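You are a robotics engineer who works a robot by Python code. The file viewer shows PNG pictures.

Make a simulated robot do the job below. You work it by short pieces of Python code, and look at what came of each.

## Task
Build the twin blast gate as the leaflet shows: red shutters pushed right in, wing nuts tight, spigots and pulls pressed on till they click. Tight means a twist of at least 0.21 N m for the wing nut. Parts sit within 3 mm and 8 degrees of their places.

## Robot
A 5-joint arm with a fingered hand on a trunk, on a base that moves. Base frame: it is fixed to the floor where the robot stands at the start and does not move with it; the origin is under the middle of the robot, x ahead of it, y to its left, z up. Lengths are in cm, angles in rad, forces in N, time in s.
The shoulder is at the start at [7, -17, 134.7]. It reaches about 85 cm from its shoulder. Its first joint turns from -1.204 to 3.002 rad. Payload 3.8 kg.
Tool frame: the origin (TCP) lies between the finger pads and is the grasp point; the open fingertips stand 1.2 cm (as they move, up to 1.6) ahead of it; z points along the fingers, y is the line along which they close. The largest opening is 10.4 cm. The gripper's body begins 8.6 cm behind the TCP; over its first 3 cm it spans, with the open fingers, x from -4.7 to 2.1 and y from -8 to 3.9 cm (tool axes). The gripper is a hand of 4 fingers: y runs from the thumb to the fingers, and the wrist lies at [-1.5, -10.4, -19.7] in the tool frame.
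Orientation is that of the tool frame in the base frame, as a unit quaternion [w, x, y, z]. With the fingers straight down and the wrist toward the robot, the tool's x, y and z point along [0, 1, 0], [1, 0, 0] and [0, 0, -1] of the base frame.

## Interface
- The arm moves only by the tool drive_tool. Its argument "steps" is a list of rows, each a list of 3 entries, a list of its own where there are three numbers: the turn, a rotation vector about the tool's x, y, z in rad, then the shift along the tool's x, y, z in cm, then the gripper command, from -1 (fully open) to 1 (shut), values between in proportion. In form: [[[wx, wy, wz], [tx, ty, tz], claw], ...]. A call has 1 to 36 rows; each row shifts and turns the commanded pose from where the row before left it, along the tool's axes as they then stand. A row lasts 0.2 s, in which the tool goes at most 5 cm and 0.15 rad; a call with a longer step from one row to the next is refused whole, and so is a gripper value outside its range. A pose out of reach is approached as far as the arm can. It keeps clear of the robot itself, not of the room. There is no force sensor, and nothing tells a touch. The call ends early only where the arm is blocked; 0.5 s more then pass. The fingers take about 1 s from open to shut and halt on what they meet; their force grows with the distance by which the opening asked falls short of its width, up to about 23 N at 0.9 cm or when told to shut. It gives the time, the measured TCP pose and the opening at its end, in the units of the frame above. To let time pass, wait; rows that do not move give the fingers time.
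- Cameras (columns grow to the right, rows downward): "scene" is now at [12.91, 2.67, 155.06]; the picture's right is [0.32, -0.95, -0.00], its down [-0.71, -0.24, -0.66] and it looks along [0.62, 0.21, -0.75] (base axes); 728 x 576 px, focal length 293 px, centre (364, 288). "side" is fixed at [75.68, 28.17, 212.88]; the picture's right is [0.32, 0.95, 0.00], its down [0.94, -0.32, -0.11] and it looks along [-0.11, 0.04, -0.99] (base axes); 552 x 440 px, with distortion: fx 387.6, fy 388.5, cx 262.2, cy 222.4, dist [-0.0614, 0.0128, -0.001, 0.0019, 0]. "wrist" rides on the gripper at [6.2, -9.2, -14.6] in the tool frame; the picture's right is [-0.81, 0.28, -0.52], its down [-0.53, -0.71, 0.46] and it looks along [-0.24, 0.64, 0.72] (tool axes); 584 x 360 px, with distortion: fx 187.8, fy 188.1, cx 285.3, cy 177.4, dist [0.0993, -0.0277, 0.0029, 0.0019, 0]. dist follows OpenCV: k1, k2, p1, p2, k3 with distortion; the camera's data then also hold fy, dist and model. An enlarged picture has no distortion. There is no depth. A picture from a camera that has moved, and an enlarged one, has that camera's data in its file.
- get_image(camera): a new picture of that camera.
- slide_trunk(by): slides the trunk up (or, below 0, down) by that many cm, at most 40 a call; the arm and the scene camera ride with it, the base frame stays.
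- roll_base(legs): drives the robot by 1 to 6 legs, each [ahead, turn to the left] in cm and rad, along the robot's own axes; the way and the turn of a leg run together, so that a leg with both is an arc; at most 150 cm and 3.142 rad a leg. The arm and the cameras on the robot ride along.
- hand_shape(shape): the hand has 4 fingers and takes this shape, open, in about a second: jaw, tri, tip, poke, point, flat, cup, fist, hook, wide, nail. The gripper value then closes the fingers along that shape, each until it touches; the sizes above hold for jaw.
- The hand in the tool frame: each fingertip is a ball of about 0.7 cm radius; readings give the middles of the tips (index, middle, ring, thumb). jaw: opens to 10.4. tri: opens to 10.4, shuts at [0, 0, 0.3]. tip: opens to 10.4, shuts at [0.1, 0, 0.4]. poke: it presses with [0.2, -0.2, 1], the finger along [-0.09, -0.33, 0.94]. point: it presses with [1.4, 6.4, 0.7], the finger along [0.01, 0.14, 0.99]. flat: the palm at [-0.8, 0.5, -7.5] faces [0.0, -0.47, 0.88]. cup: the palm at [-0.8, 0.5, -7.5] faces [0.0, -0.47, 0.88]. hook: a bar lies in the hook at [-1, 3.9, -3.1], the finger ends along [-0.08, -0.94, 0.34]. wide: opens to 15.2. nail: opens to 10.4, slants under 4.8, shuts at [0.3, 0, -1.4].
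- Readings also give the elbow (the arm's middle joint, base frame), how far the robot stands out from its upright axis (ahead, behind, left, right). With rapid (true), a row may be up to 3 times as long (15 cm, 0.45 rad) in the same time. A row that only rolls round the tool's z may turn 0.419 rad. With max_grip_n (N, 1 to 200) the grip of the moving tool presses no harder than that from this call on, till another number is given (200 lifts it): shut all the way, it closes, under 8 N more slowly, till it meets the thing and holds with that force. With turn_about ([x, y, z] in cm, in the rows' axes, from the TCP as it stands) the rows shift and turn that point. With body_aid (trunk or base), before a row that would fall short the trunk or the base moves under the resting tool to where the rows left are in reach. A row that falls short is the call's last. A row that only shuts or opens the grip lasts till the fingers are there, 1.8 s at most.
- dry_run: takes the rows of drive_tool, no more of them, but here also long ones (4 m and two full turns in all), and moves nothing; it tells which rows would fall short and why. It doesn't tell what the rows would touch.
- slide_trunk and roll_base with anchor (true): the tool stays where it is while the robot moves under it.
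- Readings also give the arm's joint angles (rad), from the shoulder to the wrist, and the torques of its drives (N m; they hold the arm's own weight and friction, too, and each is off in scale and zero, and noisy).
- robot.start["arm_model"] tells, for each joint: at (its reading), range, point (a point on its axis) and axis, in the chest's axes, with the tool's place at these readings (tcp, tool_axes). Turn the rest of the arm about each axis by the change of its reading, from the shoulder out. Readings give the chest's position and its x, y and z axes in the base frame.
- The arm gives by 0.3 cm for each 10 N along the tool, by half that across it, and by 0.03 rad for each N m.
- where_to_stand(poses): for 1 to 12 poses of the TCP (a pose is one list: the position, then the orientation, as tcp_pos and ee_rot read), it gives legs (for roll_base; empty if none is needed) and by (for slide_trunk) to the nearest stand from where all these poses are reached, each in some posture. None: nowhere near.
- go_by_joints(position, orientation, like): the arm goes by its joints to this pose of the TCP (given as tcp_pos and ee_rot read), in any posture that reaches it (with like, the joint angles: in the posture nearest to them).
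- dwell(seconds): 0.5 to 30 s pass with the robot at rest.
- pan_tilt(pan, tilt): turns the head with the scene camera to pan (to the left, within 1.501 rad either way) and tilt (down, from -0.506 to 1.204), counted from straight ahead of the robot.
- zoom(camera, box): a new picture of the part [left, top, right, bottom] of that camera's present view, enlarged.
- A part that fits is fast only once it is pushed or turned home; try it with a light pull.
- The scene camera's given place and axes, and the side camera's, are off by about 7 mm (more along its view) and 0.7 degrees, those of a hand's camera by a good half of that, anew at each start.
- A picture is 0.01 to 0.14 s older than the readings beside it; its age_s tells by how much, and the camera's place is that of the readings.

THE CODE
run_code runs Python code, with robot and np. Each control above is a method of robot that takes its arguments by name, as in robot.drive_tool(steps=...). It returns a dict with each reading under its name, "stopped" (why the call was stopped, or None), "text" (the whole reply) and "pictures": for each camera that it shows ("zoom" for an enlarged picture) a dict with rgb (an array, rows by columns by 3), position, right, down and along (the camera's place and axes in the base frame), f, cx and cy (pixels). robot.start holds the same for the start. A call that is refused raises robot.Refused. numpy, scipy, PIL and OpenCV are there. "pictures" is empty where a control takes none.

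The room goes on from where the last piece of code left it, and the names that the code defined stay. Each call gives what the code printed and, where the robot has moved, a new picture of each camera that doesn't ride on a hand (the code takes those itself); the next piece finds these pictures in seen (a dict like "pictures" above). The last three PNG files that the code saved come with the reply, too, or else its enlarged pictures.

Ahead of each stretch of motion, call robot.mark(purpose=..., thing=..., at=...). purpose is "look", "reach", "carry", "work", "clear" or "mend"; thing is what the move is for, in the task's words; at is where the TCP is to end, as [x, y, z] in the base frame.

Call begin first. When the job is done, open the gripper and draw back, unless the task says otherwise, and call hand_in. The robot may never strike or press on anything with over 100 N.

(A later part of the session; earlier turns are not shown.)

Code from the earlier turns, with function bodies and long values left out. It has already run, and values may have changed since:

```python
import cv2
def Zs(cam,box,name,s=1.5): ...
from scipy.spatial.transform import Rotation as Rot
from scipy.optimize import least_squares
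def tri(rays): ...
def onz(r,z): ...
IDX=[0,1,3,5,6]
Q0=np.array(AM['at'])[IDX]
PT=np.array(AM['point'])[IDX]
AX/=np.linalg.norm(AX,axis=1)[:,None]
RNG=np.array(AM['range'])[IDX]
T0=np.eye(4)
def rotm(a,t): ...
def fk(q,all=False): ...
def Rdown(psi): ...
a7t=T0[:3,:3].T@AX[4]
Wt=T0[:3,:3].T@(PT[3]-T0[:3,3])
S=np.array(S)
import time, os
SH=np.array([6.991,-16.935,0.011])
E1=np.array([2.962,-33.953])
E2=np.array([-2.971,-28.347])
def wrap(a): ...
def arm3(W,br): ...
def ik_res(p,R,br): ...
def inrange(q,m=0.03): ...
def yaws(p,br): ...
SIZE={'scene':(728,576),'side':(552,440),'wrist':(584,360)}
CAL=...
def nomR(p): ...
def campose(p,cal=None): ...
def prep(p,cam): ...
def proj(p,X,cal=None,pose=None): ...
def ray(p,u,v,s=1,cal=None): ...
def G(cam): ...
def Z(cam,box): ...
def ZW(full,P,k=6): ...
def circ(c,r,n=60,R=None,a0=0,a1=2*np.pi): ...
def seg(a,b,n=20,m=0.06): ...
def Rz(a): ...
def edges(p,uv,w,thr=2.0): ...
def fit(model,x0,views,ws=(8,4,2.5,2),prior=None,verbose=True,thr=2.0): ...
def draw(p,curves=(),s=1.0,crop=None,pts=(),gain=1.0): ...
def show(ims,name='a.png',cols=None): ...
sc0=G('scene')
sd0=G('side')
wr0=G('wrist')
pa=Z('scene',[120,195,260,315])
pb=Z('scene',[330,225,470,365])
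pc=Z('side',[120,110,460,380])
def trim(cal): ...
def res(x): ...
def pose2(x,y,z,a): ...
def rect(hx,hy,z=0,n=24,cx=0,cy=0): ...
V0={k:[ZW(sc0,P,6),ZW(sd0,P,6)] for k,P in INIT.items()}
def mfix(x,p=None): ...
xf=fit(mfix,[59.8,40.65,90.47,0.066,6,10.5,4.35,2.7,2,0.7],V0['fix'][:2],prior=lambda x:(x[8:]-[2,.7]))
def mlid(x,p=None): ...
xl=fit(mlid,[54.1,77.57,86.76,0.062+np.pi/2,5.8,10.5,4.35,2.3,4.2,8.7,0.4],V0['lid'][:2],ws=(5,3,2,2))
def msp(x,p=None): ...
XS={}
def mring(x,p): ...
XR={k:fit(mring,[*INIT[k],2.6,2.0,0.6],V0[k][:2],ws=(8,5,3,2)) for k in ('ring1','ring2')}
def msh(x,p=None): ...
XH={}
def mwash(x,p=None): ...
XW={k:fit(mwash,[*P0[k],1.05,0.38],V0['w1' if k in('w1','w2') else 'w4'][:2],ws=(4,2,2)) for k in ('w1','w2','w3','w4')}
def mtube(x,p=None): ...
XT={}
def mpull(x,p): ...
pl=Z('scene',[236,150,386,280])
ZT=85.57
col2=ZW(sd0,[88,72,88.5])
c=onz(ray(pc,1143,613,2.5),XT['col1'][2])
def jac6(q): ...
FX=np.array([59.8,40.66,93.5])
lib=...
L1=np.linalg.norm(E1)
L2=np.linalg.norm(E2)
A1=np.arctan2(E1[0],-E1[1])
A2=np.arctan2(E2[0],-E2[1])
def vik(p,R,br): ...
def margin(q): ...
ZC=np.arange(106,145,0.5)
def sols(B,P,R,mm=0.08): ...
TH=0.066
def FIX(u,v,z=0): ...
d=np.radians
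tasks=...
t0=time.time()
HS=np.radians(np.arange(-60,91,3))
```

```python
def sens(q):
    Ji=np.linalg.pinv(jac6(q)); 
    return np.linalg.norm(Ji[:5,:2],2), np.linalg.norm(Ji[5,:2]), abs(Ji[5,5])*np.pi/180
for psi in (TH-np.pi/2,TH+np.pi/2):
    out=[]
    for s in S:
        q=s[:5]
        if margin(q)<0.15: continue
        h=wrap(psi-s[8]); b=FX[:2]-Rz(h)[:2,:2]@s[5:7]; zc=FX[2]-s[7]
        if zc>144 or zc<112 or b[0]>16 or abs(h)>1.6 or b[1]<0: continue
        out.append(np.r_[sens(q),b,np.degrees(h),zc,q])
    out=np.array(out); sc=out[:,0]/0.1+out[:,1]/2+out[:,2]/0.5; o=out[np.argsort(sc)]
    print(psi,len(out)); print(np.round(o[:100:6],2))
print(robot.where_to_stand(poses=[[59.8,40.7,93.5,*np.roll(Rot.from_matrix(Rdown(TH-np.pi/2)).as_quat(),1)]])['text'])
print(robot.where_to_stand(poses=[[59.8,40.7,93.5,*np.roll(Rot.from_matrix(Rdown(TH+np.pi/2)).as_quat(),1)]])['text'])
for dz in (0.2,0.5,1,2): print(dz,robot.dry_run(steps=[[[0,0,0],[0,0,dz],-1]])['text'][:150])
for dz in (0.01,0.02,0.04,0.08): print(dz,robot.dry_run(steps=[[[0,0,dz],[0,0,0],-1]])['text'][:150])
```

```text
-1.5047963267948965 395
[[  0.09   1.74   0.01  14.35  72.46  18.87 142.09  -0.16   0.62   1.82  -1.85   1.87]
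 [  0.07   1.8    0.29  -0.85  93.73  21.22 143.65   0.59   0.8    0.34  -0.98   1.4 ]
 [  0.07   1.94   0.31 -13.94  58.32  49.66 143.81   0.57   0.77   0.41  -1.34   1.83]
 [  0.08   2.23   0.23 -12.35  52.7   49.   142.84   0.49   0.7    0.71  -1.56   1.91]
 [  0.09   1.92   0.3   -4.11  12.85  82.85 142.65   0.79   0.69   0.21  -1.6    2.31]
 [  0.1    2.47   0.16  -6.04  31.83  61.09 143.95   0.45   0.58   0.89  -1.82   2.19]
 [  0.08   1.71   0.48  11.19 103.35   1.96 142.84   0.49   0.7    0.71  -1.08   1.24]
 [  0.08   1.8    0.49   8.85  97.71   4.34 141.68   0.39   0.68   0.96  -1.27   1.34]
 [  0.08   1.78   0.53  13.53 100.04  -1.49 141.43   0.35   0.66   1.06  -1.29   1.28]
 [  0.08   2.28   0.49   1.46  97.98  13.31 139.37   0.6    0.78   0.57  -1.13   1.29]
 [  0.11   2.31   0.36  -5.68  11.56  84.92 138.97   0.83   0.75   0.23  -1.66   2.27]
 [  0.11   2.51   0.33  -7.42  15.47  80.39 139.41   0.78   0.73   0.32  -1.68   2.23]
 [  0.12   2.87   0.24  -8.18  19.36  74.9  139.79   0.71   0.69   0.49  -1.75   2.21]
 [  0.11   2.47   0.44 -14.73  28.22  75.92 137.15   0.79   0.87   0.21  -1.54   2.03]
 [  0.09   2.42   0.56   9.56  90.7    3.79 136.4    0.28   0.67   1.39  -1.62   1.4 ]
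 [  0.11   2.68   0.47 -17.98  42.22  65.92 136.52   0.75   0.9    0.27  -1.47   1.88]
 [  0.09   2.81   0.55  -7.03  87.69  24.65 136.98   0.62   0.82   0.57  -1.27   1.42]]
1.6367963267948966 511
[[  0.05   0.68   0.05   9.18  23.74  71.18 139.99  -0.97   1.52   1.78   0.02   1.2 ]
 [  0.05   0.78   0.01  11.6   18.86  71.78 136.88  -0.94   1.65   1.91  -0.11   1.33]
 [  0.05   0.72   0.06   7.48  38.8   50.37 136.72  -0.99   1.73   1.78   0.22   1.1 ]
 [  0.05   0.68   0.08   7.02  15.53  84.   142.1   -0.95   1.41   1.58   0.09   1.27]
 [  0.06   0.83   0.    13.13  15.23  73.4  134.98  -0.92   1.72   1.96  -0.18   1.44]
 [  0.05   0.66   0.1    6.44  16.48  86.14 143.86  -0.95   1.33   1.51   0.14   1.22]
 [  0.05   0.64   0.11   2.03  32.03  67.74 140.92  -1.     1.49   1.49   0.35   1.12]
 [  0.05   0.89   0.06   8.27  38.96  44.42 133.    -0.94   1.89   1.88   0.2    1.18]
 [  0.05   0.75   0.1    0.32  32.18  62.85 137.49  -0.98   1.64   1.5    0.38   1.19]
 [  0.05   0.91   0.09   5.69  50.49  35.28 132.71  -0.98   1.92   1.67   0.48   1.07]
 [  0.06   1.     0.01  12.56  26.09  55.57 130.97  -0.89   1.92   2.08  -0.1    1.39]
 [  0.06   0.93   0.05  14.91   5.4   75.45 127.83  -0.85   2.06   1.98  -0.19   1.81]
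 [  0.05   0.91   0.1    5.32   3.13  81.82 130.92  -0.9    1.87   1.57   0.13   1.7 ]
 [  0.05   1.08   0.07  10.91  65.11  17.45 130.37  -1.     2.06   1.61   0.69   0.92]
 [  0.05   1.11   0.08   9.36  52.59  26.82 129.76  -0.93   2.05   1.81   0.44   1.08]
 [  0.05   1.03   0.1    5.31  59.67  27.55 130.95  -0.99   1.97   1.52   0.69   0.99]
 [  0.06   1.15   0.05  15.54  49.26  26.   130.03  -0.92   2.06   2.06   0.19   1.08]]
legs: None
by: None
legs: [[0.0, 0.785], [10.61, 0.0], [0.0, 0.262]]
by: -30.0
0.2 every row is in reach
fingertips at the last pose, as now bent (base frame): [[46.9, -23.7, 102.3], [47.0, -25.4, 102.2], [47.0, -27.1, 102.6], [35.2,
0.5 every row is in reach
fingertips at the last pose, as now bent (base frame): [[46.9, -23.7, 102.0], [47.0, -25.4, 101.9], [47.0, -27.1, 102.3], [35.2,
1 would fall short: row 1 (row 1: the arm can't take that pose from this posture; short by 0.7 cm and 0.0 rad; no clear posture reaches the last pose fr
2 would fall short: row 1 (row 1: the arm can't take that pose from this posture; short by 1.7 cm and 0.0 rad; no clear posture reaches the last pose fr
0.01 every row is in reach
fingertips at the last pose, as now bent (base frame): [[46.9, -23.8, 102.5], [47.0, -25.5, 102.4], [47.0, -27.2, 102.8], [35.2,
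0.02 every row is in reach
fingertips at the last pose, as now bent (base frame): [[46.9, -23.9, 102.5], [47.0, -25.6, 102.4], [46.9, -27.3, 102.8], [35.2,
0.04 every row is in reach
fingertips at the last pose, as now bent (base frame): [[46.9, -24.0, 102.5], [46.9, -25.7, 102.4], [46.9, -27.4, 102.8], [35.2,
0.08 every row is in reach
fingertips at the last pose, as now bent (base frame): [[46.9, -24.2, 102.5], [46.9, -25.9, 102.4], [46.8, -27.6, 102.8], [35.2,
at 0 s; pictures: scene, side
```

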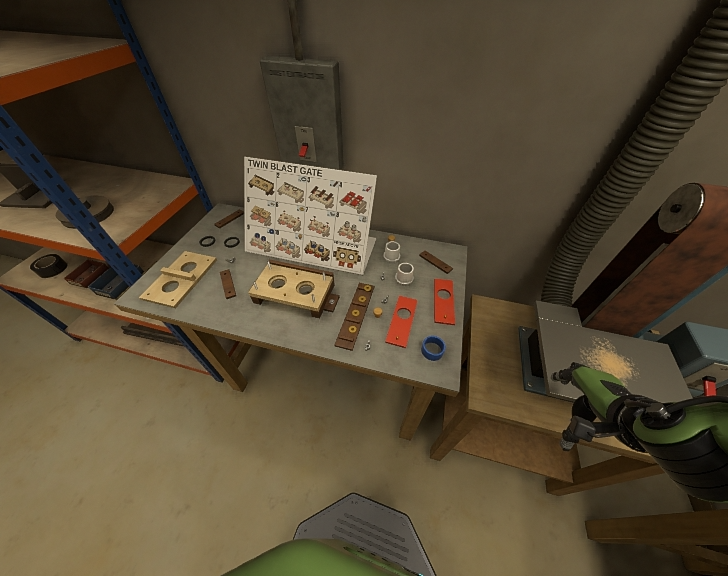

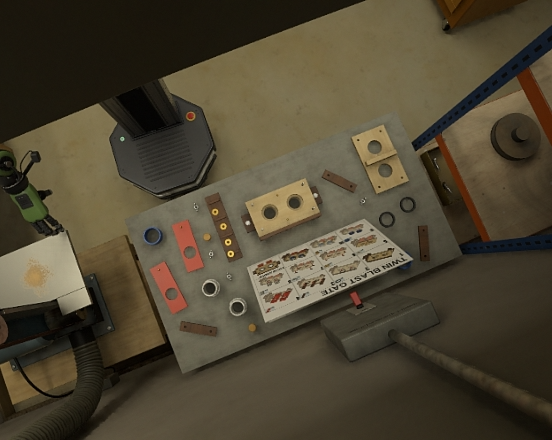

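```python
lib=r'''
RT=Rz(TH)
def box_sd(P,c,h,R=None):
    d=np.abs((P-c)@(RT if R is None else R))-h
    return np.linalg.norm(np.maximum(d,0),axis=-1)+np.minimum(d.max(-1),0)
_lb=np.array([72.8,44.6,86.1]); _lt=np.array([87.95,45.7,112.0]); _lu=(_lt-_lb)/np.linalg.norm(_lt-_lb); _ly=RT[:,1]
OBS={'table':(np.array([69.8,41.4,83.5]),np.array([27,50,2.07]),None),
 'leaf':((_lb+_lt)/2,np.array([15.1,21,0.3]),np.array([_lu,_ly,np.cross(_lu,_ly)]).T),
 'wall':(np.array([106.8,43.8,120]),np.array([10,200,130]),None),
 'box':(np.array([96.5,48.3,122]),np.array([4,11,13]),None),'switch':(np.array([91,48,114]),np.array([2.5,1.5,2.5]),None),
 'shelf':(np.array([68,145,100]),np.array([24,49,110]),None),
 'sander':(np.array([72,-48,48]),np.array([26,33,48]),None),'belt':(np.array([80,-50,110]),np.array([18,25,50]),None),
 'legR':(np.array([52.5,-2.5,41]),np.array([3.6,3.6,41]),None),'legL':(np.array([47,82.5,41]),np.array([3.6,3.6,41]),None),
 'fix':(FIX(0.5,0,-2.4),np.array([6.6,10.5,2.4]),None)}
for i,(u,v) in enumerate([(-4.2,8.7),(4.2,8.7),(-4.2,-8.7),(4.2,-8.7)]): OBS['stud%d'%i]=(FIX(u,v,1.65),np.array([.3,.3,1.65]),None)
OBS['rail']=(FIX(6.6,0,0.55),np.array([.6,10.5,.55]),None)
for k,c,r,h in [('spig1',(76.85,10.7),2.7,5.4),('spig2',(85.3,17.04),2.7,5.4),('col1',(54.8,-2.3),2.8,2.8),('col2',(88.5,72.4),2.8,2.8),('pull1',(60.8,14.5),1.2,2.5),('pull2',(92.9,19.3),1.2,2.5),('lid',(54.15,77.6),5.6,3.2)]:
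    OBS[k]=(np.array([*c,ZT+h/2]),np.array([r if k!='lid' else 0.8,r,h/2]),None)
def hand_spheres(op=7.0):
    w=op/2+0.7; H=[]
    for t in np.linspace(0,1,7):
        c=Wt+a7t*(3+13*t); r=4.2-2.0*t
        for dx in (-1.3*t,1.3*t): H.append([*(c+[dx,0,0]),r])
    H.append([6.2,-9.8,-15.5,2.6]); H.append([3,-10,-16.5,1.5])
    for x in (0.6,-1.1,-2.8):
        for t in np.linspace(0,1,5): H.append([x*(1+0.2*(1-t)),2.5*(1-t)+w*t+1.6*np.sin(np.pi*t),-7*(1-t)+0.3*t,1.0-0.3*t])
    for t in np.linspace(0,1,6): H.append([0.5*(1-t),-3.5*(1-t)-w*t-1.0*np.sin(np.pi*t),-9*(1-t)+0.2*t,1.7-1.0*t])
    return np.array(H)
def spheres(B,zc,q,op=7.0,extra=None):
    T,Ts=fk(q,True); H=hand_spheres(op)
    if extra is not None: H=np.vstack([H,extra])
    el=(Ts[2]@np.r_[PT[2],1])[:3]; W=T[:3,3]+T[:3,:3]@Wt
    A=[[*(SH+(el-SH)*t),6.5] for t in np.linspace(0,1,7)]+[[*(el+(W-el)*t),6.0-1.0*t] for t in np.linspace(0,1,9)]
    P=np.vstack([np.array(A),np.c_[H[:,:3]@T[:3,:3].T+T[:3,3],H[:,3]]])
    P[:,:3]=P[:,:3]@Rz(B[2]).T+[B[0],B[1],zc]
    return np.vstack([P,[[B[0],B[1],15,31.5]]])
def clear(B,zc,q,op=7.0,skip=(),extra=None,n=1):
    P=spheres(B,zc,q,op,extra); r=[(float((box_sd(P[:,:3],*o)-P[:,3]).min()),k) for k,o in OBS.items() if k not in skip]
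    r.sort(); return r[0] if n==1 else [(round(a,1),k) for a,k in r[:n]]
'''
open('lib3.py','w').write(lib); exec(lib)
tasks={'ring1':([71.7,81.3,86.6],[45,55,65,75]),'ring2':([74.2,72.9,86.6],[35,45,55]),'hL':(FIX(0,4.35,1),[88,94,100]),'hR':(FIX(0,-4.35,1),[88,94,100]),
'spA':([56.9,62.1,86.6],[135]),'spB':([84.6,82.1,86.6],[73]),'L':(FIX(0,8.7,1),[94]),'M':(FIX(0,0,2),[94]),'R':(FIX(0,-8.7,1),[94])}
def best(bx,by,P,psis,HS=np.radians(np.arange(-30,111,4)),brs=(0,1),skip=('table','fix'),n=1):
    o=[]
    for h in HS:
        for ps in psis:
            for zc,q,br in sols((bx,by,h),P,Rdown(np.radians(ps))):
                if br in brs and 112<zc<141: o.append((min(margin(q),0.22)-0.6*sens(q)[0]-0.02*sens(q)[1],np.degrees(h),ps,zc,q))
    o.sort(key=lambda a:-a[0]); return (o[0] if n==1 else o[:n]) if o else None
for bx in (8,13,18):
    for by in (42,48,54,60):
        s=''
        for k,(P,ps) in tasks.items():
            o=best(bx,by,P,ps); s+=f' {k}:'+('-' if o is None else f'{o[0]:.2f}/h{o[1]:.0f}/z{o[3]:.0f}')
        print(bx,by,s)
H=spheres((0,0,0),134.74,Q0,10.4)
v1=ZW(sc0,[36,-24,112],2.2); v2=ZW(sd0,[36,-24,112],3)
def drawS(p,H):
    im=p['rgb'].copy(); o,R=campose(p)
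    for h in H:
        z=(h[:3]-o)@R[:,2]
        if z>5: u,v=proj(p,h[:3])[0]; cv2.circle(im,(int(u),int(v)),int(p['f']*h[3]/z),(0,255,255),1)
    return im
show([drawS(v1,H[:-1]),drawS(v2,H[:-1])])
```

```text
8 42  ring1:0.16/h102/z132 ring2:0.16/h102/z138 hL:0.17/h46/z131 hR:0.17/h34/z129 spA:0.16/h62/z121 spB:- L:0.17/h50/z131 M:0.17/h38/z129 R:0.17/h30/z128
8 48  ring1:0.17/h94/z133 ring2:0.17/h90/z136 hL:0.17/h38/z130 hR:0.16/h26/z126 spA:0.16/h54/z120 spB:0.05/h90/z116 L:0.17/h42/z129 M:0.16/h30/z127 R:0.16/h22/z124
8 54  ring1:0.17/h86/z133 ring2:0.17/h82/z135 hL:0.17/h30/z128 hR:0.16/h22/z126 spA:0.15/h46/z119 spB:0.11/h94/z122 L:0.17/h34/z128 M:0.17/h26/z128 R:0.16/h18/z124
8 60  ring1:0.17/h82/z135 ring2:0.17/h74/z134 hL:0.16/h22/z125 hR:0.16/h18/z126 spA:0.14/h38/z117 spB:0.13/h78/z120 L:0.16/h26/z125 M:0.15/h18/z124 R:0.15/h14/z122
13 42  ring1:0.17/h102/z135 ring2:0.15/h98/z139 hL:0.16/h42/z129 hR:0.16/h30/z128 spA:0.16/h62/z122 spB:0.11/h110/z125 L:0.16/h46/z128 M:0.16/h34/z128 R:0.16/h26/z128
13 48  ring1:0.17/h94/z135 ring2:0.16/h86/z136 hL:0.16/h34/z128 hR:0.16/h22/z126 spA:0.16/h54/z121 spB:0.14/h102/z129 L:0.16/h38/z128 M:0.16/h30/z130 R:0.16/h18/z125
13 54  ring1:0.17/h86/z135 ring2:0.17/h54/z120 hL:0.16/h26/z127 hR:0.16/h18/z127 spA:0.15/h46/z121 spB:0.15/h90/z128 L:0.16/h30/z127 M:0.16/h22/z128 R:0.16/h14/z125
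13 60  ring1:0.17/h78/z134 ring2:0.17/h54/z123 hL:0.16/h18/z125 hR:0.15/h14/z127 spA:0.14/h38/z120 spB:0.16/h86/z130 L:0.15/h26/z129 M:0.15/h14/z125 R:0.15/h10/z124
18 42  ring1:0.17/h74/z119 ring2:0.15/h94/z137 hL:0.15/h38/z126 hR:0.15/h26/z126 spA:0.15/h62/z121 spB:0.15/h106/z131 L:0.15/h46/z128 M:0.15/h34/z129 R:0.16/h22/z127
18 48  ring1:0.17/h74/z123 ring2:0.15/h86/z137 hL:0.15/h30/z126 hR:0.15/h22/z129 spA:0.15/h54/z121 spB:0.16/h98/z132 L:0.15/h38/z128 M:0.16/h26/z129 R:0.15/h14/z125
18 54  ring1:0.17/h66/z122 ring2:0.17/h54/z120 hL:0.15/h22/z126 hR:0.16/h14/z127 spA:0.14/h46/z121 spB:0.17/h90/z133 L:0.15/h30/z129 M:0.16/h18/z128 R:0.16/h10/z126
18 60  ring1:0.17/h78/z135 ring2:0.17/h50/z121 hL:0.15/h14/z125 hR:0.15/h6/z124 spA:0.13/h38/z121 spB:0.17/h82/z132 L:0.15/h22/z128 M:0.15/h10/z125 R:0.14/h2/z121
at 0 s; pictures: a.png
```

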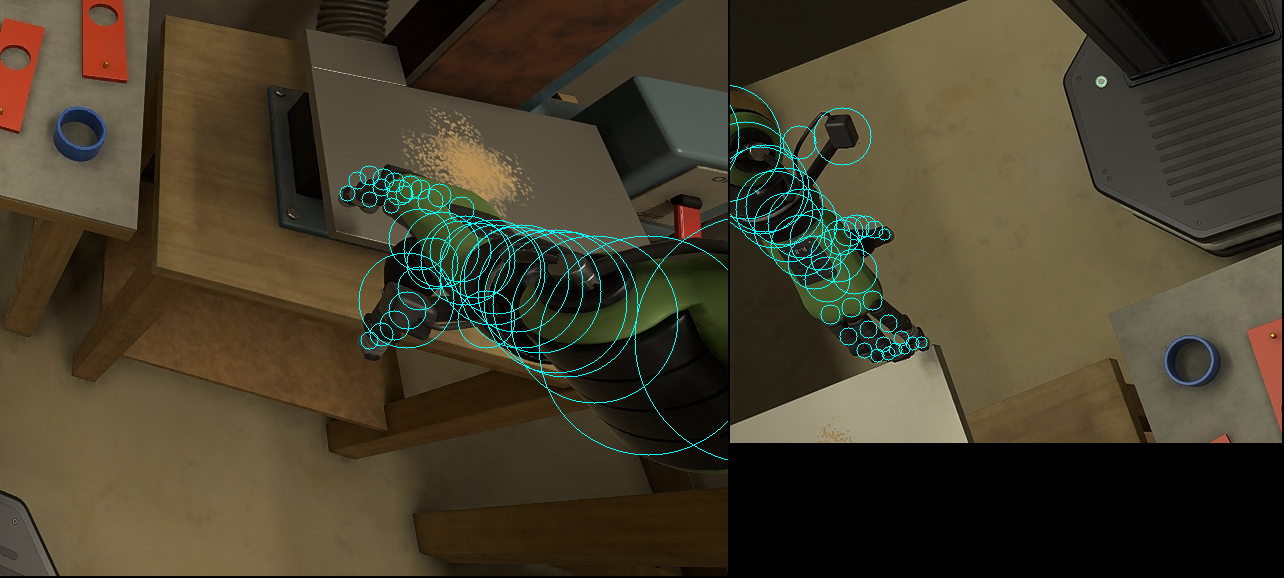

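```python
lib=r'''
def q2R(q): return Rot.from_quat(np.roll(np.array(q,float),-1)).as_matrix()
def R2q(R): return [float(a) for a in np.roll(Rot.from_matrix(R).as_quat(),1)]
def H4(R,p):
    T=np.eye(4); T[:3,:3]=R; T[:3,3]=p; return T
inv=np.linalg.inv
class St: pass
if 'st' not in globals(): st=St(); LOG=[]
def upd(r,show=True):
    st.r=r; st.T=H4(q2R(r['ee_rot']),r['tcp_pos']); st.q=np.array(r['joint angles'])[IDX]
    c=np.array(r['chest position']); ax=np.array(r['chest axes']); st.h=np.arctan2(ax[0,1]-ax[1,0],ax[0,0]+ax[1,1])
    st.C=H4(Rot.from_matrix(ax.T).as_matrix(),c); st.B=np.array([c[0],c[1],st.h]); st.zc=c[2]; st.tips=np.array(r['fingertips']); st.w=r['grip_width']; st.tau=np.array(r['joint torques'])[IDX]
    LOG.append({k:v for k,v in r.items() if k not in('pictures','text','arm_model')})
    if show:
        R=st.T[:3,:3]
        print(f"t{r['time_s']} tcp{st.T[:3,3]} psi{np.degrees(np.arctan2(R[1,1],R[0,1])):.2f} tilt{np.degrees(R[2,:2]).round(2)} w{st.w} B{st.B[:2]} h{np.degrees(st.h):.2f} zc{st.zc} q{st.q} tau{st.tau}"+(f" STOPPED {r['stopped']}" if r['stopped'] else ''))
    return r
def leg_end(B,a,t):
    ch=a if abs(t)<1e-6 else 2*a/t*np.sin(t/2)
    return np.array([B[0]+ch*np.cos(B[2]+t/2),B[1]+ch*np.sin(B[2]+t/2),B[2]+t])
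def legs_to(B,Bt,mode='turn_arc',back=False):
    d=np.array(Bt[:2])-B[:2]; ch=np.linalg.norm(d); b=np.arctan2(d[1],d[0])
    if back: b+=np.pi; ch=-ch
    arc=lambda t: ch if abs(t)<1e-6 else ch*t/2/np.sin(t/2)
    if mode=='turn_arc':
        t=2*wrap(Bt[2]-b); return [[0.0,float(wrap(Bt[2]-t-B[2]))],[float(arc(t)),float(t)]]
    if mode=='arc_turn':
        t=2*wrap(b-B[2]); return [[float(arc(t)),float(t)],[0.0,float(wrap(Bt[2]-t-B[2]))]]
    return [[0.0,float(wrap(b-B[2]))],[float(ch),0.0],[0.0,float(wrap(Bt[2]-b))]]
def check_legs(legs,B=None,zc=None,q=None,**k):
    B=st.B.copy() if B is None else np.array(B,float); zc=st.zc if zc is None else zc; q=st.q if q is None else q; w=[]
    for a,t in legs:
        n=int(max(abs(a)/2,abs(t)/0.03))+2
        w+=[clear(leg_end(B,a*s,t*s),zc,q,**k) for s in np.linspace(0,1,n)]; B=leg_end(B,a,t)
    return min(w),B
def mark(p,thing,at): robot.mark(purpose=p,thing=thing,at=[round(float(a),1) for a in at])
'''
open('lib4.py','w').write(lib); exec(lib)
upd(robot.start)
for h in (56,60,64,68):
    for ps in (45,55,65):
        for zc,q,br in sols((14,54,np.radians(h)),[71.7,81.3,86.6],Rdown(np.radians(ps))): print(h,ps,round(zc,1),q,np.round(sens(q),2),clear((14,54,np.radians(h)),zc,q,skip=('table',),n=2))
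legs=legs_to(st.B,(14,54,np.radians(62))); print(legs,check_legs(legs,op=10.4))
```

```text
t0.0 tcp[ 41.11 -24.29 102.86] psi-0.00 tilt[-0.08 -0.08] w10.35 B[ 0.01 -0.1 ] h0.00 zc134.74 q[-0.925  2.489  2.421 -0.85   2.489] tau[ 9.08  4.85  0.78 -0.45  0.07]
56 65 113.4 [-0.816  2.451  1.835 -0.116  2.33 ] [0.06 0.98 0.35] [(7.1, 'legL'), (8.1, 'leaf')]
60 55 120.3 [-0.983  2.389  1.842 -0.348  2.46 ] [0.06 0.42 0.35] [(7.1, 'legL'), (8.9, 'leaf')]
60 65 117.5 [-0.879  2.312  1.83  -0.188  2.244] [0.06 0.77 0.23] [(7.1, 'legL'), (8.1, 'leaf')]
64 55 122.7 [-1.008  2.254  1.835 -0.386  2.383] [0.06 0.38 0.25] [(7.1, 'legL'), (8.9, 'leaf')]
64 65 120.8 [-0.918  2.174  1.817 -0.234  2.16 ] [0.06 0.67 0.16] [(7.1, 'legL'), (8.0, 'leaf')]
68 55 124.8 [-1.02   2.115  1.823 -0.411  2.303] [0.06 0.38 0.17] [(7.1, 'legL'), (8.9, 'leaf')]
68 65 123.6 [-0.941  2.034  1.796 -0.261  2.077] [0.06 0.63 0.1 ] [(7.1, 'legL'), (8.0, 'leaf')]
[[0.0, 1.5533850077457654], [56.400105708099694, -0.4712808715092809]] ((5.921375458869352, 'sander'), array([14.   , 54.   ,  1.082]))
at 0 s; pictures: none, as the robot has not moved
```

```python
mark('reach','first black seal ring',[71.7,81.3,86.6])
legs=legs_to(st.B,(14,54,np.radians(64)))
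r=upd(robot.roll_base(legs=legs)); print(r['text'])
r=upd(robot.hand_shape(shape='tri')); print(r['fingertips'])
r=upd(robot.pan_tilt(pan=-0.85,tilt=0.9))
print(inv(st.C)@st.T, fk(st.q))
```

```text
t7.3 tcp[ 55.72  81.14 102.85] psi63.04 tilt[-0.11  0.03] w10.35 B[15.43 55.65] h63.05 zc134.58 q[-0.925  2.485  2.421 -0.85   2.485] tau[ 9.1   4.65  0.22 -0.4   0.11]
time_s: 7.3
tcp_pos: [55.72, 81.14, 102.85]
ee_rot: [0.001, 0.233, 0.972, 0.0]
grip_width: 10.35
shape: jaw
fingertips: [[0.51, 5.78, 0.28], [-1.13, 5.86, 0.48], [-2.72, 5.88, -0.01], [0.0, -5.87, 0.14]]
joint angles: [-0.925, 2.485, 0.0, 2.421, 0.0, -0.85, 2.485]
joint torques: [9.1, 4.65, -0.59, 0.22, -0.04, -0.4, 0.11]
elbow: [62.47, 65.22, 148.7]
trunk travel left (down, up): [-79.9, 14.1]
robot x, y, heading: [15.54, 55.43, 1.096]
stands out: [48.8, 27.2, 30.9, 45.3]
chest position: [15.43, 55.65, 134.58]
chest axes: [[0.4532, 0.8914, -0.0008], [-0.8914, 0.4532, 0.0003], [0.0006, 0.0006, 1.0]]
head pan, tilt: [0.328, 0.85]
t8.2 tcp[ 55.61  81.03 102.92] psi62.93 tilt[0. 0.] w10.21 B[15.24 55.51] h63.01 zc134.69 q[-0.925  2.485  2.421 -0.85   2.485] tau[ 8.9   5.24  0.47 -0.43  0.05]
[[0.98, 5.8, 0.32], [-0.91, 5.95, 0.38], [-2.54, -0.7, -4.9], [0.0, -5.87, 0.14]]
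t10.0 tcp[ 55.61  81.05 102.91] psi62.93 tilt[0. 0.] w10.21 B[15.25 55.52] h63.02 zc134.69 q[-0.925  2.485  2.421 -0.85   2.485] tau[ 9.06  4.64  0.38 -0.41  0.05]
[[  0.002   1.      0.     41.062]
 [  1.     -0.002  -0.    -24.392]
 [ -0.      0.     -1.    -31.775]
 [  0.      0.      0.      1.   ]] [[ -0.      1.     -0.     41.057]
 [  1.      0.     -0.    -24.35 ]
 [ -0.     -0.     -1.    -31.839]
 [  0.      0.      0.      1.   ]]
at 10 s; pictures: scene, side
```

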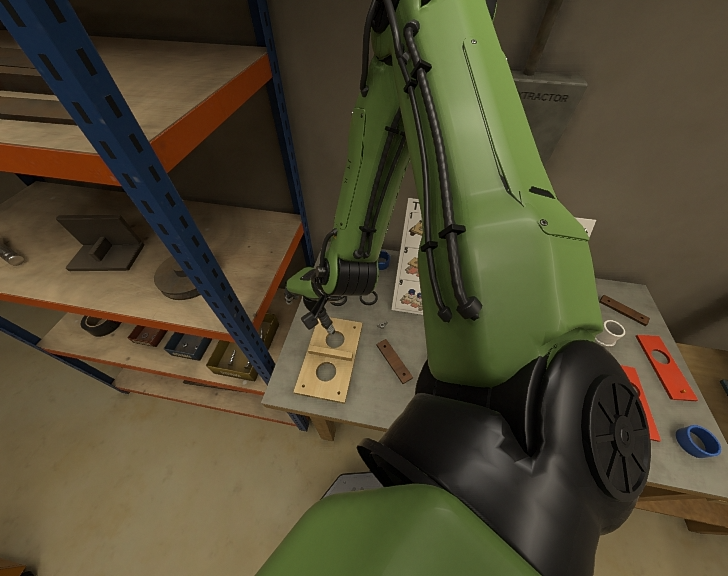

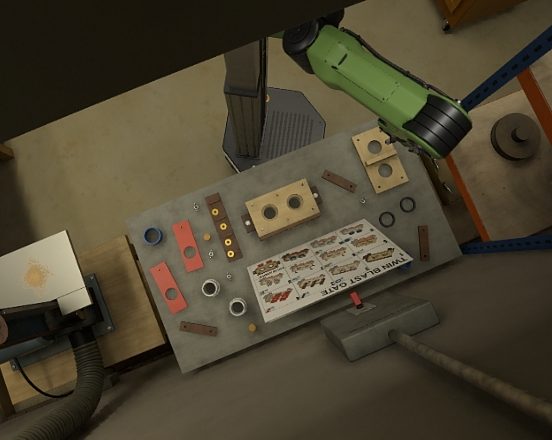

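```python
wr1=G('wrist'); sc1=G('scene')
print(wr1['position'],inv(st.T)@np.r_[wr1['position'],1], st.T[:3,:3].T@wr1['R0'])
T00=H4(q2R(robot.start['ee_rot']),robot.start['tcp_pos']); print(inv(T00)@np.r_[wr0['position'],1], T00[:3,:3].T@wr0['R0'])
print(wr1['right'],wr1['down'],wr1['along'])
show(draw(wr1,mlid(xl)+msp(XS['spB'])+msp(XS['spA'])+mring(XR['ring1'],wr1)+mring(XR['ring2'],wr1)+mfix(xf),s=2),'a.png')
show(draw(sc1,mlid(xl)+msp(XS['spA'])+msh(XH['sh1'])+msh(XH['sh2']),s=1.5),'b.png')
```

```text
[ 45.87  75.74 117.51] [  6.256  -9.161 -14.6     1.   ] [[-0.81  -0.534 -0.242]
 [ 0.278 -0.713  0.644]
 [-0.517  0.454  0.726]]
[  6.219  -9.181 -14.626   1.   ] [[-0.811 -0.532 -0.243]
 [ 0.275 -0.713  0.645]
 [-0.517  0.456  0.724]]
[ 0.848 -0.121  0.517] [ 0.151 -0.878 -0.454] [ 0.509  0.463 -0.726]
at 10 s; pictures: a.png, b.png
```

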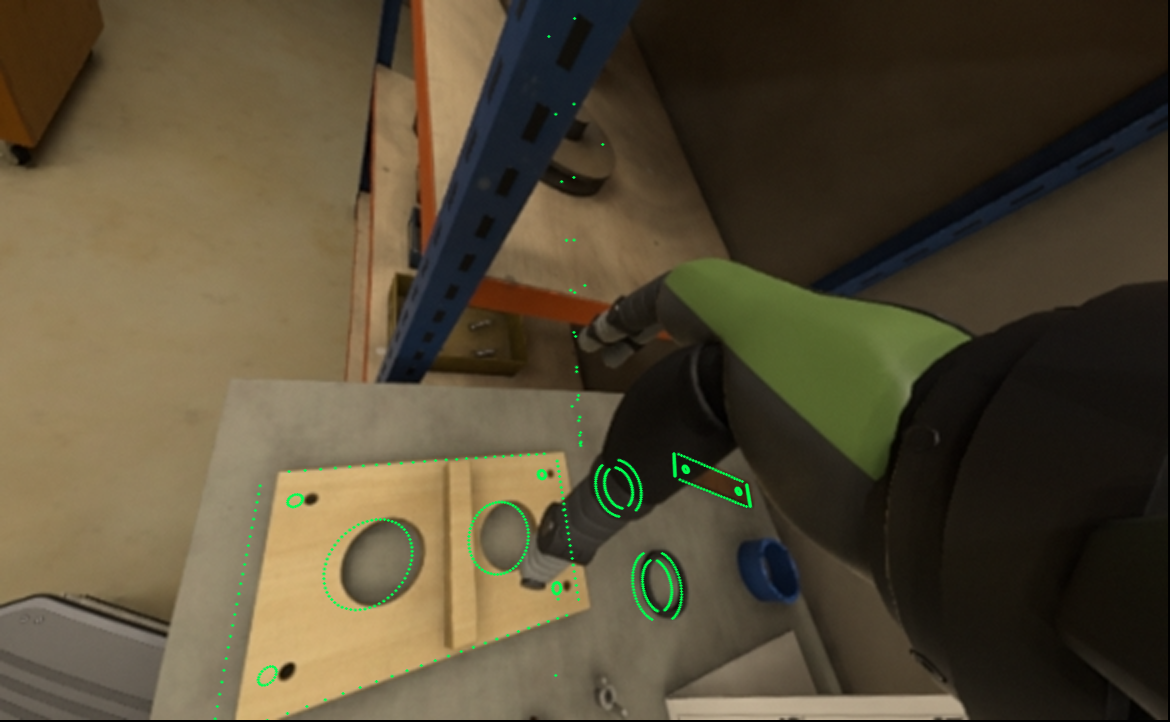

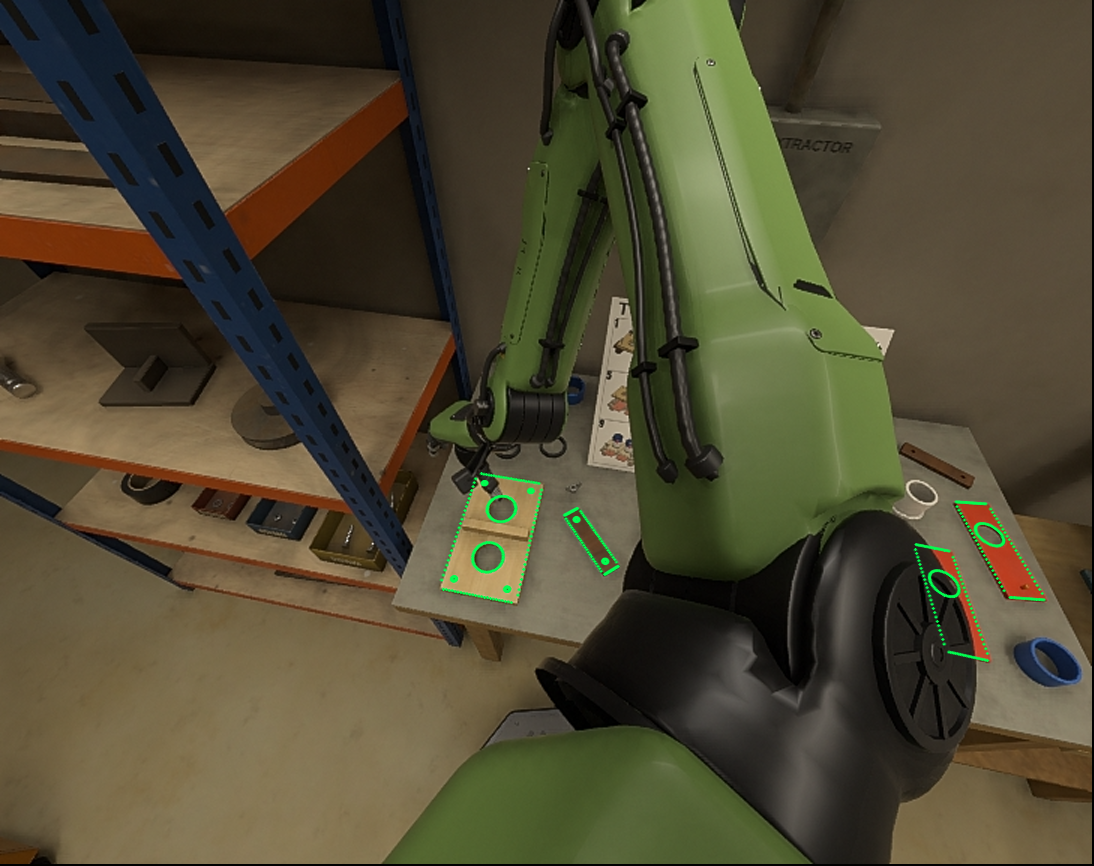

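```python
lib=r'''
# object models in their own frames; the origin is on the top face
def c_fix():
    C=rect(6,10.5,n=40); return [C[0],C[2],C[3]]+[circ([0,s*4.35,0],2.7,80) for s in (1,-1)]
def c_lid():
    C=rect(6,10.5,n=40)
    for s in (1,-1):
        C.append(circ([0,s*4.35,0],2.425,60))
        for t in (1,-1): C.append(circ([t*4.2,s*8.7,0],0.36,20))
    return C
def c_sp(): return rect(5.89,1.475)+[circ([t*4.2,0,0],0.36,24) for t in (1,-1)]
def c_sh(): return rect(8.235,2.79,cx=-2.265)+[circ([0,0,0],2.01,60)]
def c_tube(ro,ri,h,eye,q=1.25,n=36):
    a=np.arctan2(eye[1],eye[0])
    return [circ([0,0,0],ro,n,None,a+np.pi-q,a+np.pi+q),circ([0,0,0],ri,n,None,a-q,a+q),circ([0,0,-h],ro,n,None,a-q,a+q),circ([0,0,-h],ri,n,None,a+np.pi-q,a+np.pi+q)]
def c_obj(kind,eye=None):
    if kind=='ring': return c_tube(2.62,1.995,0.615,eye)
    if kind=='wash': return [circ([0,0,0],1.028,40),circ([0,0,0],0.41,20)]
    if kind=='spig': return [circ([0,0,0],2.355,60),circ([0,0,0],1.945,60)]
    return {'fix':c_fix,'lid':c_lid,'sp':c_sp,'sh':c_sh}[kind]()
def ap(T,P): return np.asarray(P,float)@T[:3,:3].T+T[:3,3]
def T4(x): return H4(Rz(x[3]),x[:3])
def wcurves(k,p,W_=None):
    kind,x=(W_ or WM)[k]; T=T4(x); eye=ap(inv(T),p['position'])
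    return [ap(T,c) for c in c_obj(kind,eye)]
def pose_d(p,d):
    o,R=campose(p); return o+R@d[:3],R@Rot.from_rotvec(d[3:]).as_matrix()
def getobs(p,curves,pose,w,thr=2.5):
    E=[]
    for c in curves:
        Y=(c-pose[0])@pose[1]; e=edges(p,proj(p,c,pose=pose),w,thr); E.append((e[0],e[1],e[2]&(Y[:,2]>1)&(np.hypot(Y[:,0],Y[:,1])<2.1*Y[:,2])))
    return [np.concatenate([e[j] for e in E]) for j in range(3)]
def fitcam(items,ws=(8,4,2),d0=None,verbose=True,sig=(1,1,1,.03,.03,.03)):
    """items: list of (view, world curves); all views from one camera place"""
    d=np.zeros(6) if d0 is None else np.array(d0,float)
    for w in ws:
        obs=[getobs(p,C,pose_d(p,d),w) for p,C in items]; PP=[np.concatenate(C) for p,C in items]
        f=lambda d:np.concatenate([((proj(p,P[ok],pose=pose_d(p,d))-e[ok])*n[ok]).sum(1) for (p,C),P,(e,n,ok) in zip(items,PP,obs)]+[d/np.array(sig)*0.3])
        s=least_squares(f,d,loss='cauchy',f_scale=max(w/4,0.5),x_scale='jac'); d=s.x
    if verbose: print('cam',items[0][0]['cam'],d.round(4),(abs(s.fun)<1).sum(),'/',len(s.fun),'med',np.median(abs(s.fun)).round(2))
    return d
def ZP(full,P,d=None,kmax=6,pad=1.15):
    """zoom on a set of world points"""
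    cam=full['cam']; w,h=SIZE[cam]; uv=proj(full,P,pose=pose_d(full,np.zeros(6) if d is None else d))
    uv=np.clip(uv,[0,0],[w,h]); lo,hi=uv.min(0),uv.max(0); c=(lo+hi)/2; k=min(kmax,w/max((hi-lo)[0]*pad,1),h/max((hi-lo)[1]*pad,1)); k=max(k,1.3)
    a,b=w/k/2,h/k/2; u=np.clip(c[0],a,w-a); v=np.clip(c[1],b,h-b)
    return Z(cam,[max(u-a,0),max(v-b,0),min(u+a,w),min(v+b,h)])
def drawd(p,curves,d,**k):
    o,R=pose_d(p,d); o0,R0=campose(p); return draw(p,[(c-o)@R@R0.T+o0 for c in curves],**k)
'''
open('lib5.py','w').write(lib); exec(lib)
WM={'fix':('fix',xf[:4].copy()),'lid':('lid',xl[:4].copy())}
for k in XS: WM[k]=('sp',XS[k][:4].copy())
for k in XH: WM[k]=('sh',XH[k][:4].copy())
for k in XR: WM[k]=('ring',np.r_[XR[k][:3],0])
for k in XW: WM[k]=('wash',np.r_[XW[k][:3],0])
for k in ('spig1','spig2'): WM[k]=('spig',np.r_[XT[k][:3],0])
ST=[]  # stations: [items(view,[names]), d]
n0=['fix','lid','spA','spB','spC','sh1','sh2','ring1','ring2','spig1','spig2']
for i in (0,1):
    it=[(V0[k][i],[k]) for k in n0]+([(V0['w1'][1],['w1','w2']),(V0['w4'][1],['w3'])] if i else [])
    ST.append([it,fitcam([(p,sum([wcurves(k,p) for k in ks],[])) for p,ks in it],ws=(3,2))])
def station(full,names,ws0=(12,8,4,2),d0=None,add=True):
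    d=fitcam([(full,sum([wcurves(k,full) for k in names],[]))],ws=ws0,d0=d0)
    it=[(ZP(full,np.concatenate(wcurves(k,full)),d),[k]) for k in names]
    d=fitcam([(p,wcurves(ks[0],p)) for p,ks in it],ws=(6,3,2),d0=d)
    if add: ST.append([it,d])
    return it,d
it,d=station(wr1,['lid','ring2','spB']); ims=[drawd(p,wcurves(ks[0],p),d) for p,ks in it]
it,d=station(sc1,['lid','spA','sh2','spC','ring2','spig1'],ws0=(4,3,2)); ims2=[drawd(p,wcurves(ks[0],p),d,s=0.6) for p,ks in it]
d=fitcam([(wr0,sum([wcurves(k,wr0) for k in ['sh1','sh2','spC']],[]))],ws=(10,6,3,2))
it=[(V0[k][2],[k]) for k in ['sh1','sh2','spC']]
d=fitcam([(p,wcurves(ks[0],p)) for p,ks in it],ws=(8,4,2),d0=d); ST.append([it,d]); ims+=[drawd(p,wcurves(ks[0],p),d) for p,ks in it]
show(ims,'a.png',3); show(ims2,'b.png',3)
```

```text
cam scene [ 0.058 -0.029  0.045 -0.    -0.001  0.   ] 1886 / 1906 med 0.2
cam side [ 0.207 -0.188 -0.065 -0.001 -0.002  0.   ] 2055 / 2092 med 0.2
cam wrist [-1.105  0.01  -0.268 -0.     0.01  -0.002] 533 / 583 med 0.22
cam wrist [-1.019  0.032 -0.266 -0.     0.008 -0.001] 562 / 573 med 0.15
cam scene [-0.11   0.171 -0.043  0.003 -0.001 -0.   ] 832 / 1042 med 0.17
cam scene [-0.17   0.018  0.052  0.001 -0.    -0.   ] 908 / 1004 med 0.29
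cam wrist [-0.416 -0.836 -0.32  -0.005  0.013 -0.021] 259 / 447 med 0.82
cam wrist [ 0.035 -0.763 -0.176 -0.007  0.004 -0.018] 177 / 258 med 0.6
at 10 s; pictures: a.png, b.png
```

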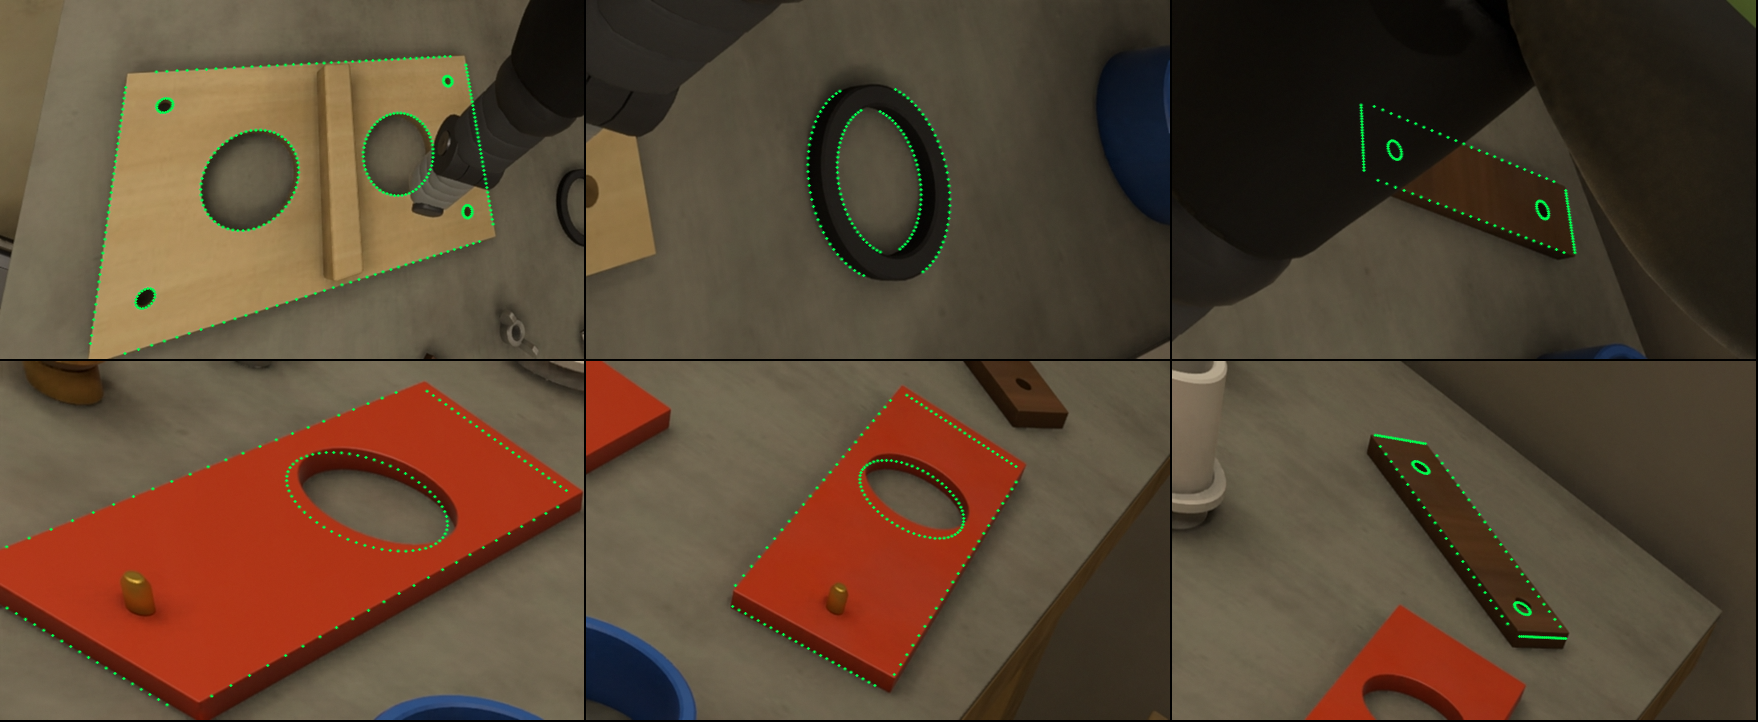

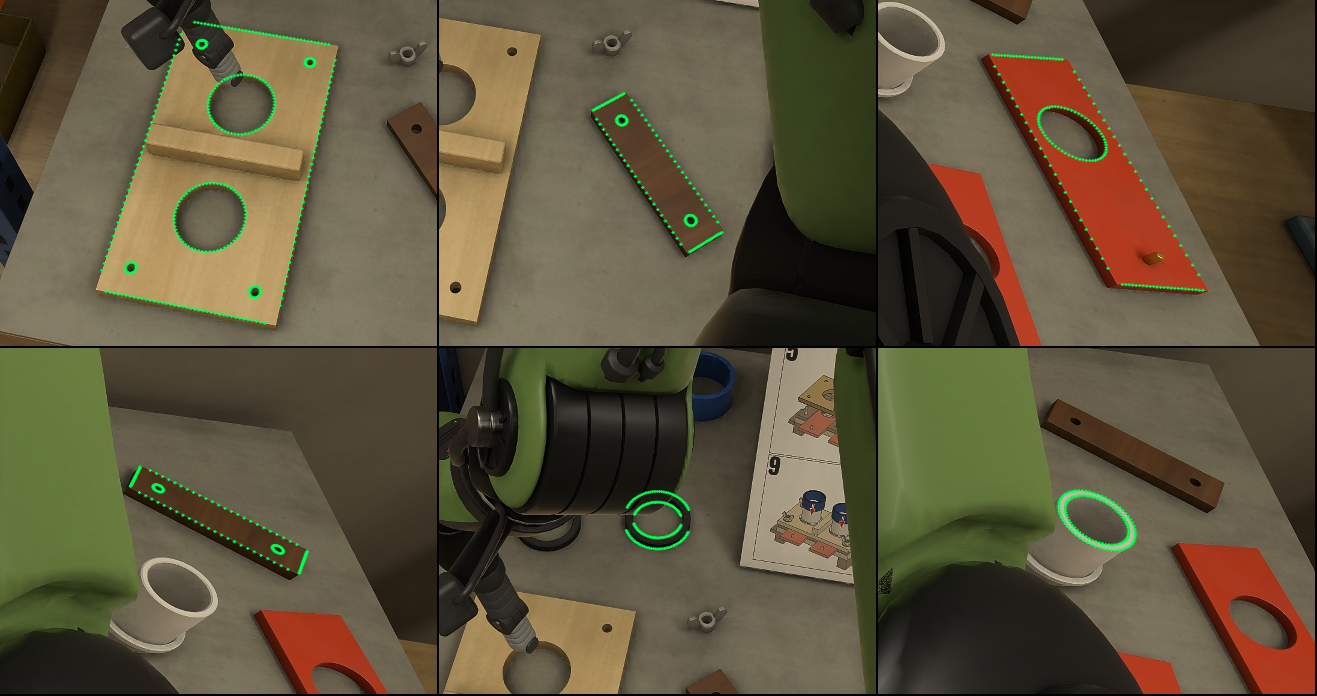

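```python
lib=r'''
def BA(iters=(3,2),prior_sig=None):
    cams=['scene','side','wrist']; names=sorted({k for it,d in ST for p,ks in it for k in ks}); kinds=sorted({WM[k][0] for k in names})
    sig={'scene':[.4,.4,.7,.008,.008,.008],'side':[.4,.4,.7,.008,.008,.008],'wrist':[.25,.25,.4,.005,.005,.005]}
    nsig=np.array([.05,.05,.05,.0012,.0012,.0012])
    x0=np.r_[np.concatenate([CAL[c] for c in cams]),np.concatenate([d for it,d in ST]),np.concatenate([WM[k][1][[0,1,3]] for k in names]),[np.mean([WM[k][1][2] for k in names if WM[k][0]==kd]) for kd in kinds]]
    o1=18; o2=o1+6*len(ST); o3=o2+3*len(names)
    def unpack(x):
        cal={c:x[6*i:6*i+6] for i,c in enumerate(cams)}
        W_={k:(WM[k][0],np.array([x[o2+3*i],x[o2+3*i+1],x[o3+kinds.index(WM[k][0])],x[o2+3*i+2]])) for i,k in enumerate(names)}
        return cal,x[o1:o2].reshape(-1,6),W_
    def pd(p,cal,d):
        o,R=campose(p,cal); return o+R@d[:3],R@Rot.from_rotvec(d[3:]).as_matrix()
    x=x0
    for w in iters:
        cal,D,W_=unpack(x); O=[]
        for si,(it,_) in enumerate(ST):
            for p,ks in it:
                for k in ks:
                    T=T4(W_[k][1]); C=c_obj(WM[k][0],ap(inv(T),p['position'])); e,n,ok=getobs(p,[ap(T,c) for c in C],pd(p,cal,D[si]),w)
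                    if ok.sum()>5: O.append((si,p,k,np.concatenate(C)[ok],e[ok],n[ok]))
        def f(x):
            cal,D,W_=unpack(x); po=[pd(it[0][0],cal,D[i]) for i,(it,_) in enumerate(ST)]; Tk={k:T4(v[1]) for k,v in W_.items()}
            r=[((proj(p,ap(Tk[k],P),pose=po[si])-e)*n).sum(1) for si,p,k,P,e,n in O]
            r=np.concatenate(r); r=np.sign(r)*np.sqrt(0.25*np.log1p(r*r/0.25))/0.9
            return np.r_[r,np.concatenate([cal[c]/sig[c] for c in cams]),np.concatenate([D[i]/(nsig*(0.02 if it[0][0]['cam']=='side' else 1)) for i,(it,_) in enumerate(ST)]),[W_[k][1][3]*10 for k in names if WM[k][0] in('ring','wash','spig')]]
        s=least_squares(f,x,x_scale='jac',max_nfev=25); x=s.x
    cal,D,W_=unpack(x); CAL.update({c:v.copy() for c,v in cal.items()}); WM.update(W_)
    for i in range(len(ST)): ST[i][1]=D[i].copy()
    sd=np.sqrt(np.diag(np.linalg.pinv(s.jac.T@s.jac)))
    for i,c in enumerate(cams): print(c,cal[c].round(4),'sd',sd[6*i:6*i+6].round(3))
    print('noise',[(ST[i][0][0][0]['cam'],np.linalg.norm(D[i][:3]).round(2),np.linalg.norm(D[i][3:]).round(4)) for i in range(len(ST))],'rms',np.sqrt(np.mean(s.fun**2)).round(2))
    return names
'''
open('lib6.py','w').write(lib); exec(lib)
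it=ST[-1][0]
d=fitcam([(wr0,sum([wcurves(k,wr0) for k in ['sh1','sh2','spC']],[]))],ws=(3,2),d0=[-0.7,-0.3,-0.2,0,0.008,0])
d=fitcam([(p,wcurves(ks[0],p)) for p,ks in it],ws=(8,4,2),d0=d); ST[-1][1]=d
t0=time.time(); names=BA(); print(time.time()-t0)
for k in names: print(k,WM[k][1])
show([drawd(p,wcurves(ks[0],p),ST[-1][1],s=0.8) for p,ks in it],'a.png',3)
```

```text
cam wrist [ 0.366 -0.944 -1.089 -0.017 -0.001 -0.015] 225 / 435 med 0.92
cam wrist [ 2.371 -0.829 -1.314 -0.025 -0.034 -0.015] 190 / 266 med 0.51
scene [-0.667 -0.331  0.398 -0.011  0.008 -0.002] sd [0.09  0.166 0.207 0.001 0.001 0.001]
side [ 0.556 -0.369 -0.71   0.003 -0.001  0.001] sd [0.145 0.115 0.247 0.001 0.001 0.001]
wrist [-0.744 -0.395 -0.388 -0.003  0.005  0.004] sd [0.148 0.133 0.198 0.001 0.001 0.001]
noise [('scene', np.float64(0.05), np.float64(0.0005)), ('side', np.float64(0.0), np.float64(0.0)), ('wrist', np.float64(0.09), np.float64(0.0036)), ('scene', np.float64(0.05), np.float64(0.0002)), ('wrist', np.float64(0.09), np.float64(0.0035))] rms 0.28
22.97274398803711
fix [59.669 40.959 90.97   0.062]
lid [54.177 77.855 87.157  1.631]
ring1 [71.725 81.425 86.662 -0.011]
ring2 [74.143 73.02  86.662 -0.003]
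sh1 [63.417  7.818 86.759  0.024]
sh2 [74.309 -1.951 86.759  0.173]
spA [56.886 62.398 86.846  0.778]
spB [85.524 81.863 86.846 -0.3  ]
spC [87.691  2.737 86.846  1.082]
spig1 [76.586 10.953 91.409 -0.007]
spig2 [85.033 17.279 91.409 -0.   ]
w1 [53.348 19.795 86.51  -0.001]
w2 [58.826 20.863 86.51  -0.   ]
w3 [64.249 20.727 86.51  -0.   ]
at 10 s; pictures: a.png
```

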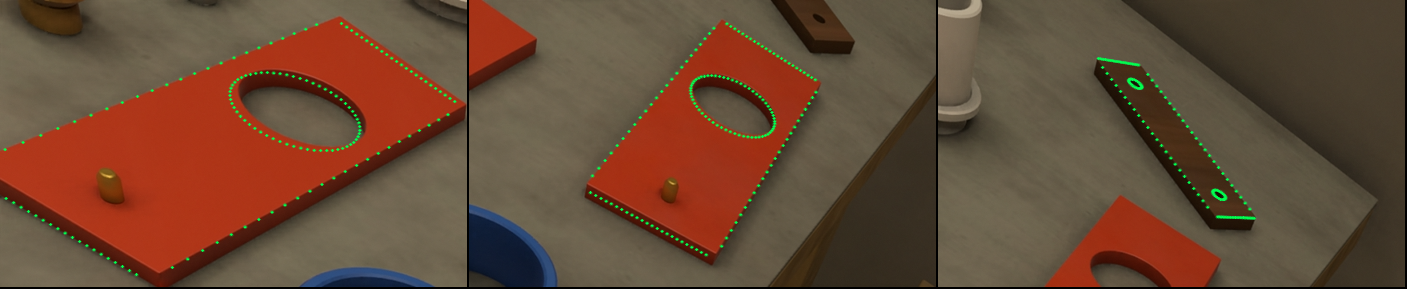

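```python
it=ST[-1][0]
def corner(k,a,b): return ap(T4(WM[k][1]),[a,b,0])
pts=[(it[0][0],corner('sh1',5.97,2.79),(340,16)),(it[0][0],corner('sh1',5.97,-2.79),(467,104)),(it[0][0],corner('sh1',-10.5,-2.79),(160,273)),
(it[1][0],corner('sh2',5.97,2.79),(722-469,19)),(it[1][0],corner('sh2',5.97,-2.79),(820-469,83)),(it[1][0],corner('sh2',-10.5,2.79),(586-469,186)),(it[1][0],corner('sh2',-10.5,-2.79),(714-469,254)),
(it[2][0],corner('spC',4.2,0),(1136-938,85)),(it[2][0],corner('spC',-4.2,0),(1219-938,197))]
s=least_squares(lambda d:np.r_[np.concatenate([proj(p,X,pose=pose_d(p,d))[0]-np.array(uv)/0.8 for p,X,uv in pts]),d/np.array([1,1,1,.02,.02,.02])],np.zeros(6)); print(s.x,s.fun)
d=fitcam([(p,wcurves(ks[0],p)) for p,ks in it],ws=(3,2),d0=s.x); ST[-1][1]=d
ST[1][0]=[a for a in ST[1][0] if a[1][0] not in('w1','w3')]
names=BA()
for k in names: print(k,WM[k][1])
show([drawd(p,wcurves(ks[0],p),ST[-1][1],s=0.8) for p,ks in it],'a.png',3)
```

```text
[-0.041  0.364 -0.819 -0.     0.006 -0.006] [ 0.658 -0.123 -0.29   0.863 -0.236  0.128 -0.601  0.99   0.385  0.645 -0.228 -2.093  0.595  1.266  0.349  0.028 -0.65  -1.711 -0.041  0.364 -0.819 -0.018
  0.291 -0.295]
cam wrist [-0.154  0.47  -0.555  0.001  0.003 -0.   ] 457 / 458 med 0.14
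scene [-0.132 -0.448  0.593 -0.011  0.006 -0.003] sd [0.089 0.165 0.205 0.001 0.001 0.001]
side [ 0.333  0.073 -0.696  0.002 -0.001 -0.001] sd [0.142 0.114 0.247 0.001 0.001 0.001]
wrist [-0.457  0.034 -0.472 -0.     0.007  0.002] sd [0.147 0.133 0.196 0.001 0.001 0.001]
noise [('scene', np.float64(0.02), np.float64(0.0005)), ('side', np.float64(0.0), np.float64(0.0)), ('wrist', np.float64(0.02), np.float64(0.0008)), ('scene', np.float64(0.02), np.float64(0.0003)), ('wrist', np.float64(0.01), np.float64(0.0005))] rms 0.24
fix [60.027 40.591 90.909  0.064]
lid [54.469 77.473 87.102  1.633]
ring1 [72.01  81.077 86.609 -0.017]
ring2 [74.442 72.677 86.609 -0.004]
sh1 [63.843  7.46  86.688  0.026]
sh2 [74.747 -2.294 86.688  0.175]
spA [57.203 62.02  86.795  0.78 ]
spB [85.81  81.542 86.795 -0.297]
spC [88.109  2.429 86.795  1.084]
spig1 [76.998 10.616 91.347 -0.005]
spig2 [85.435 16.959 91.347  0.002]
at 10 s; pictures: a.png
```

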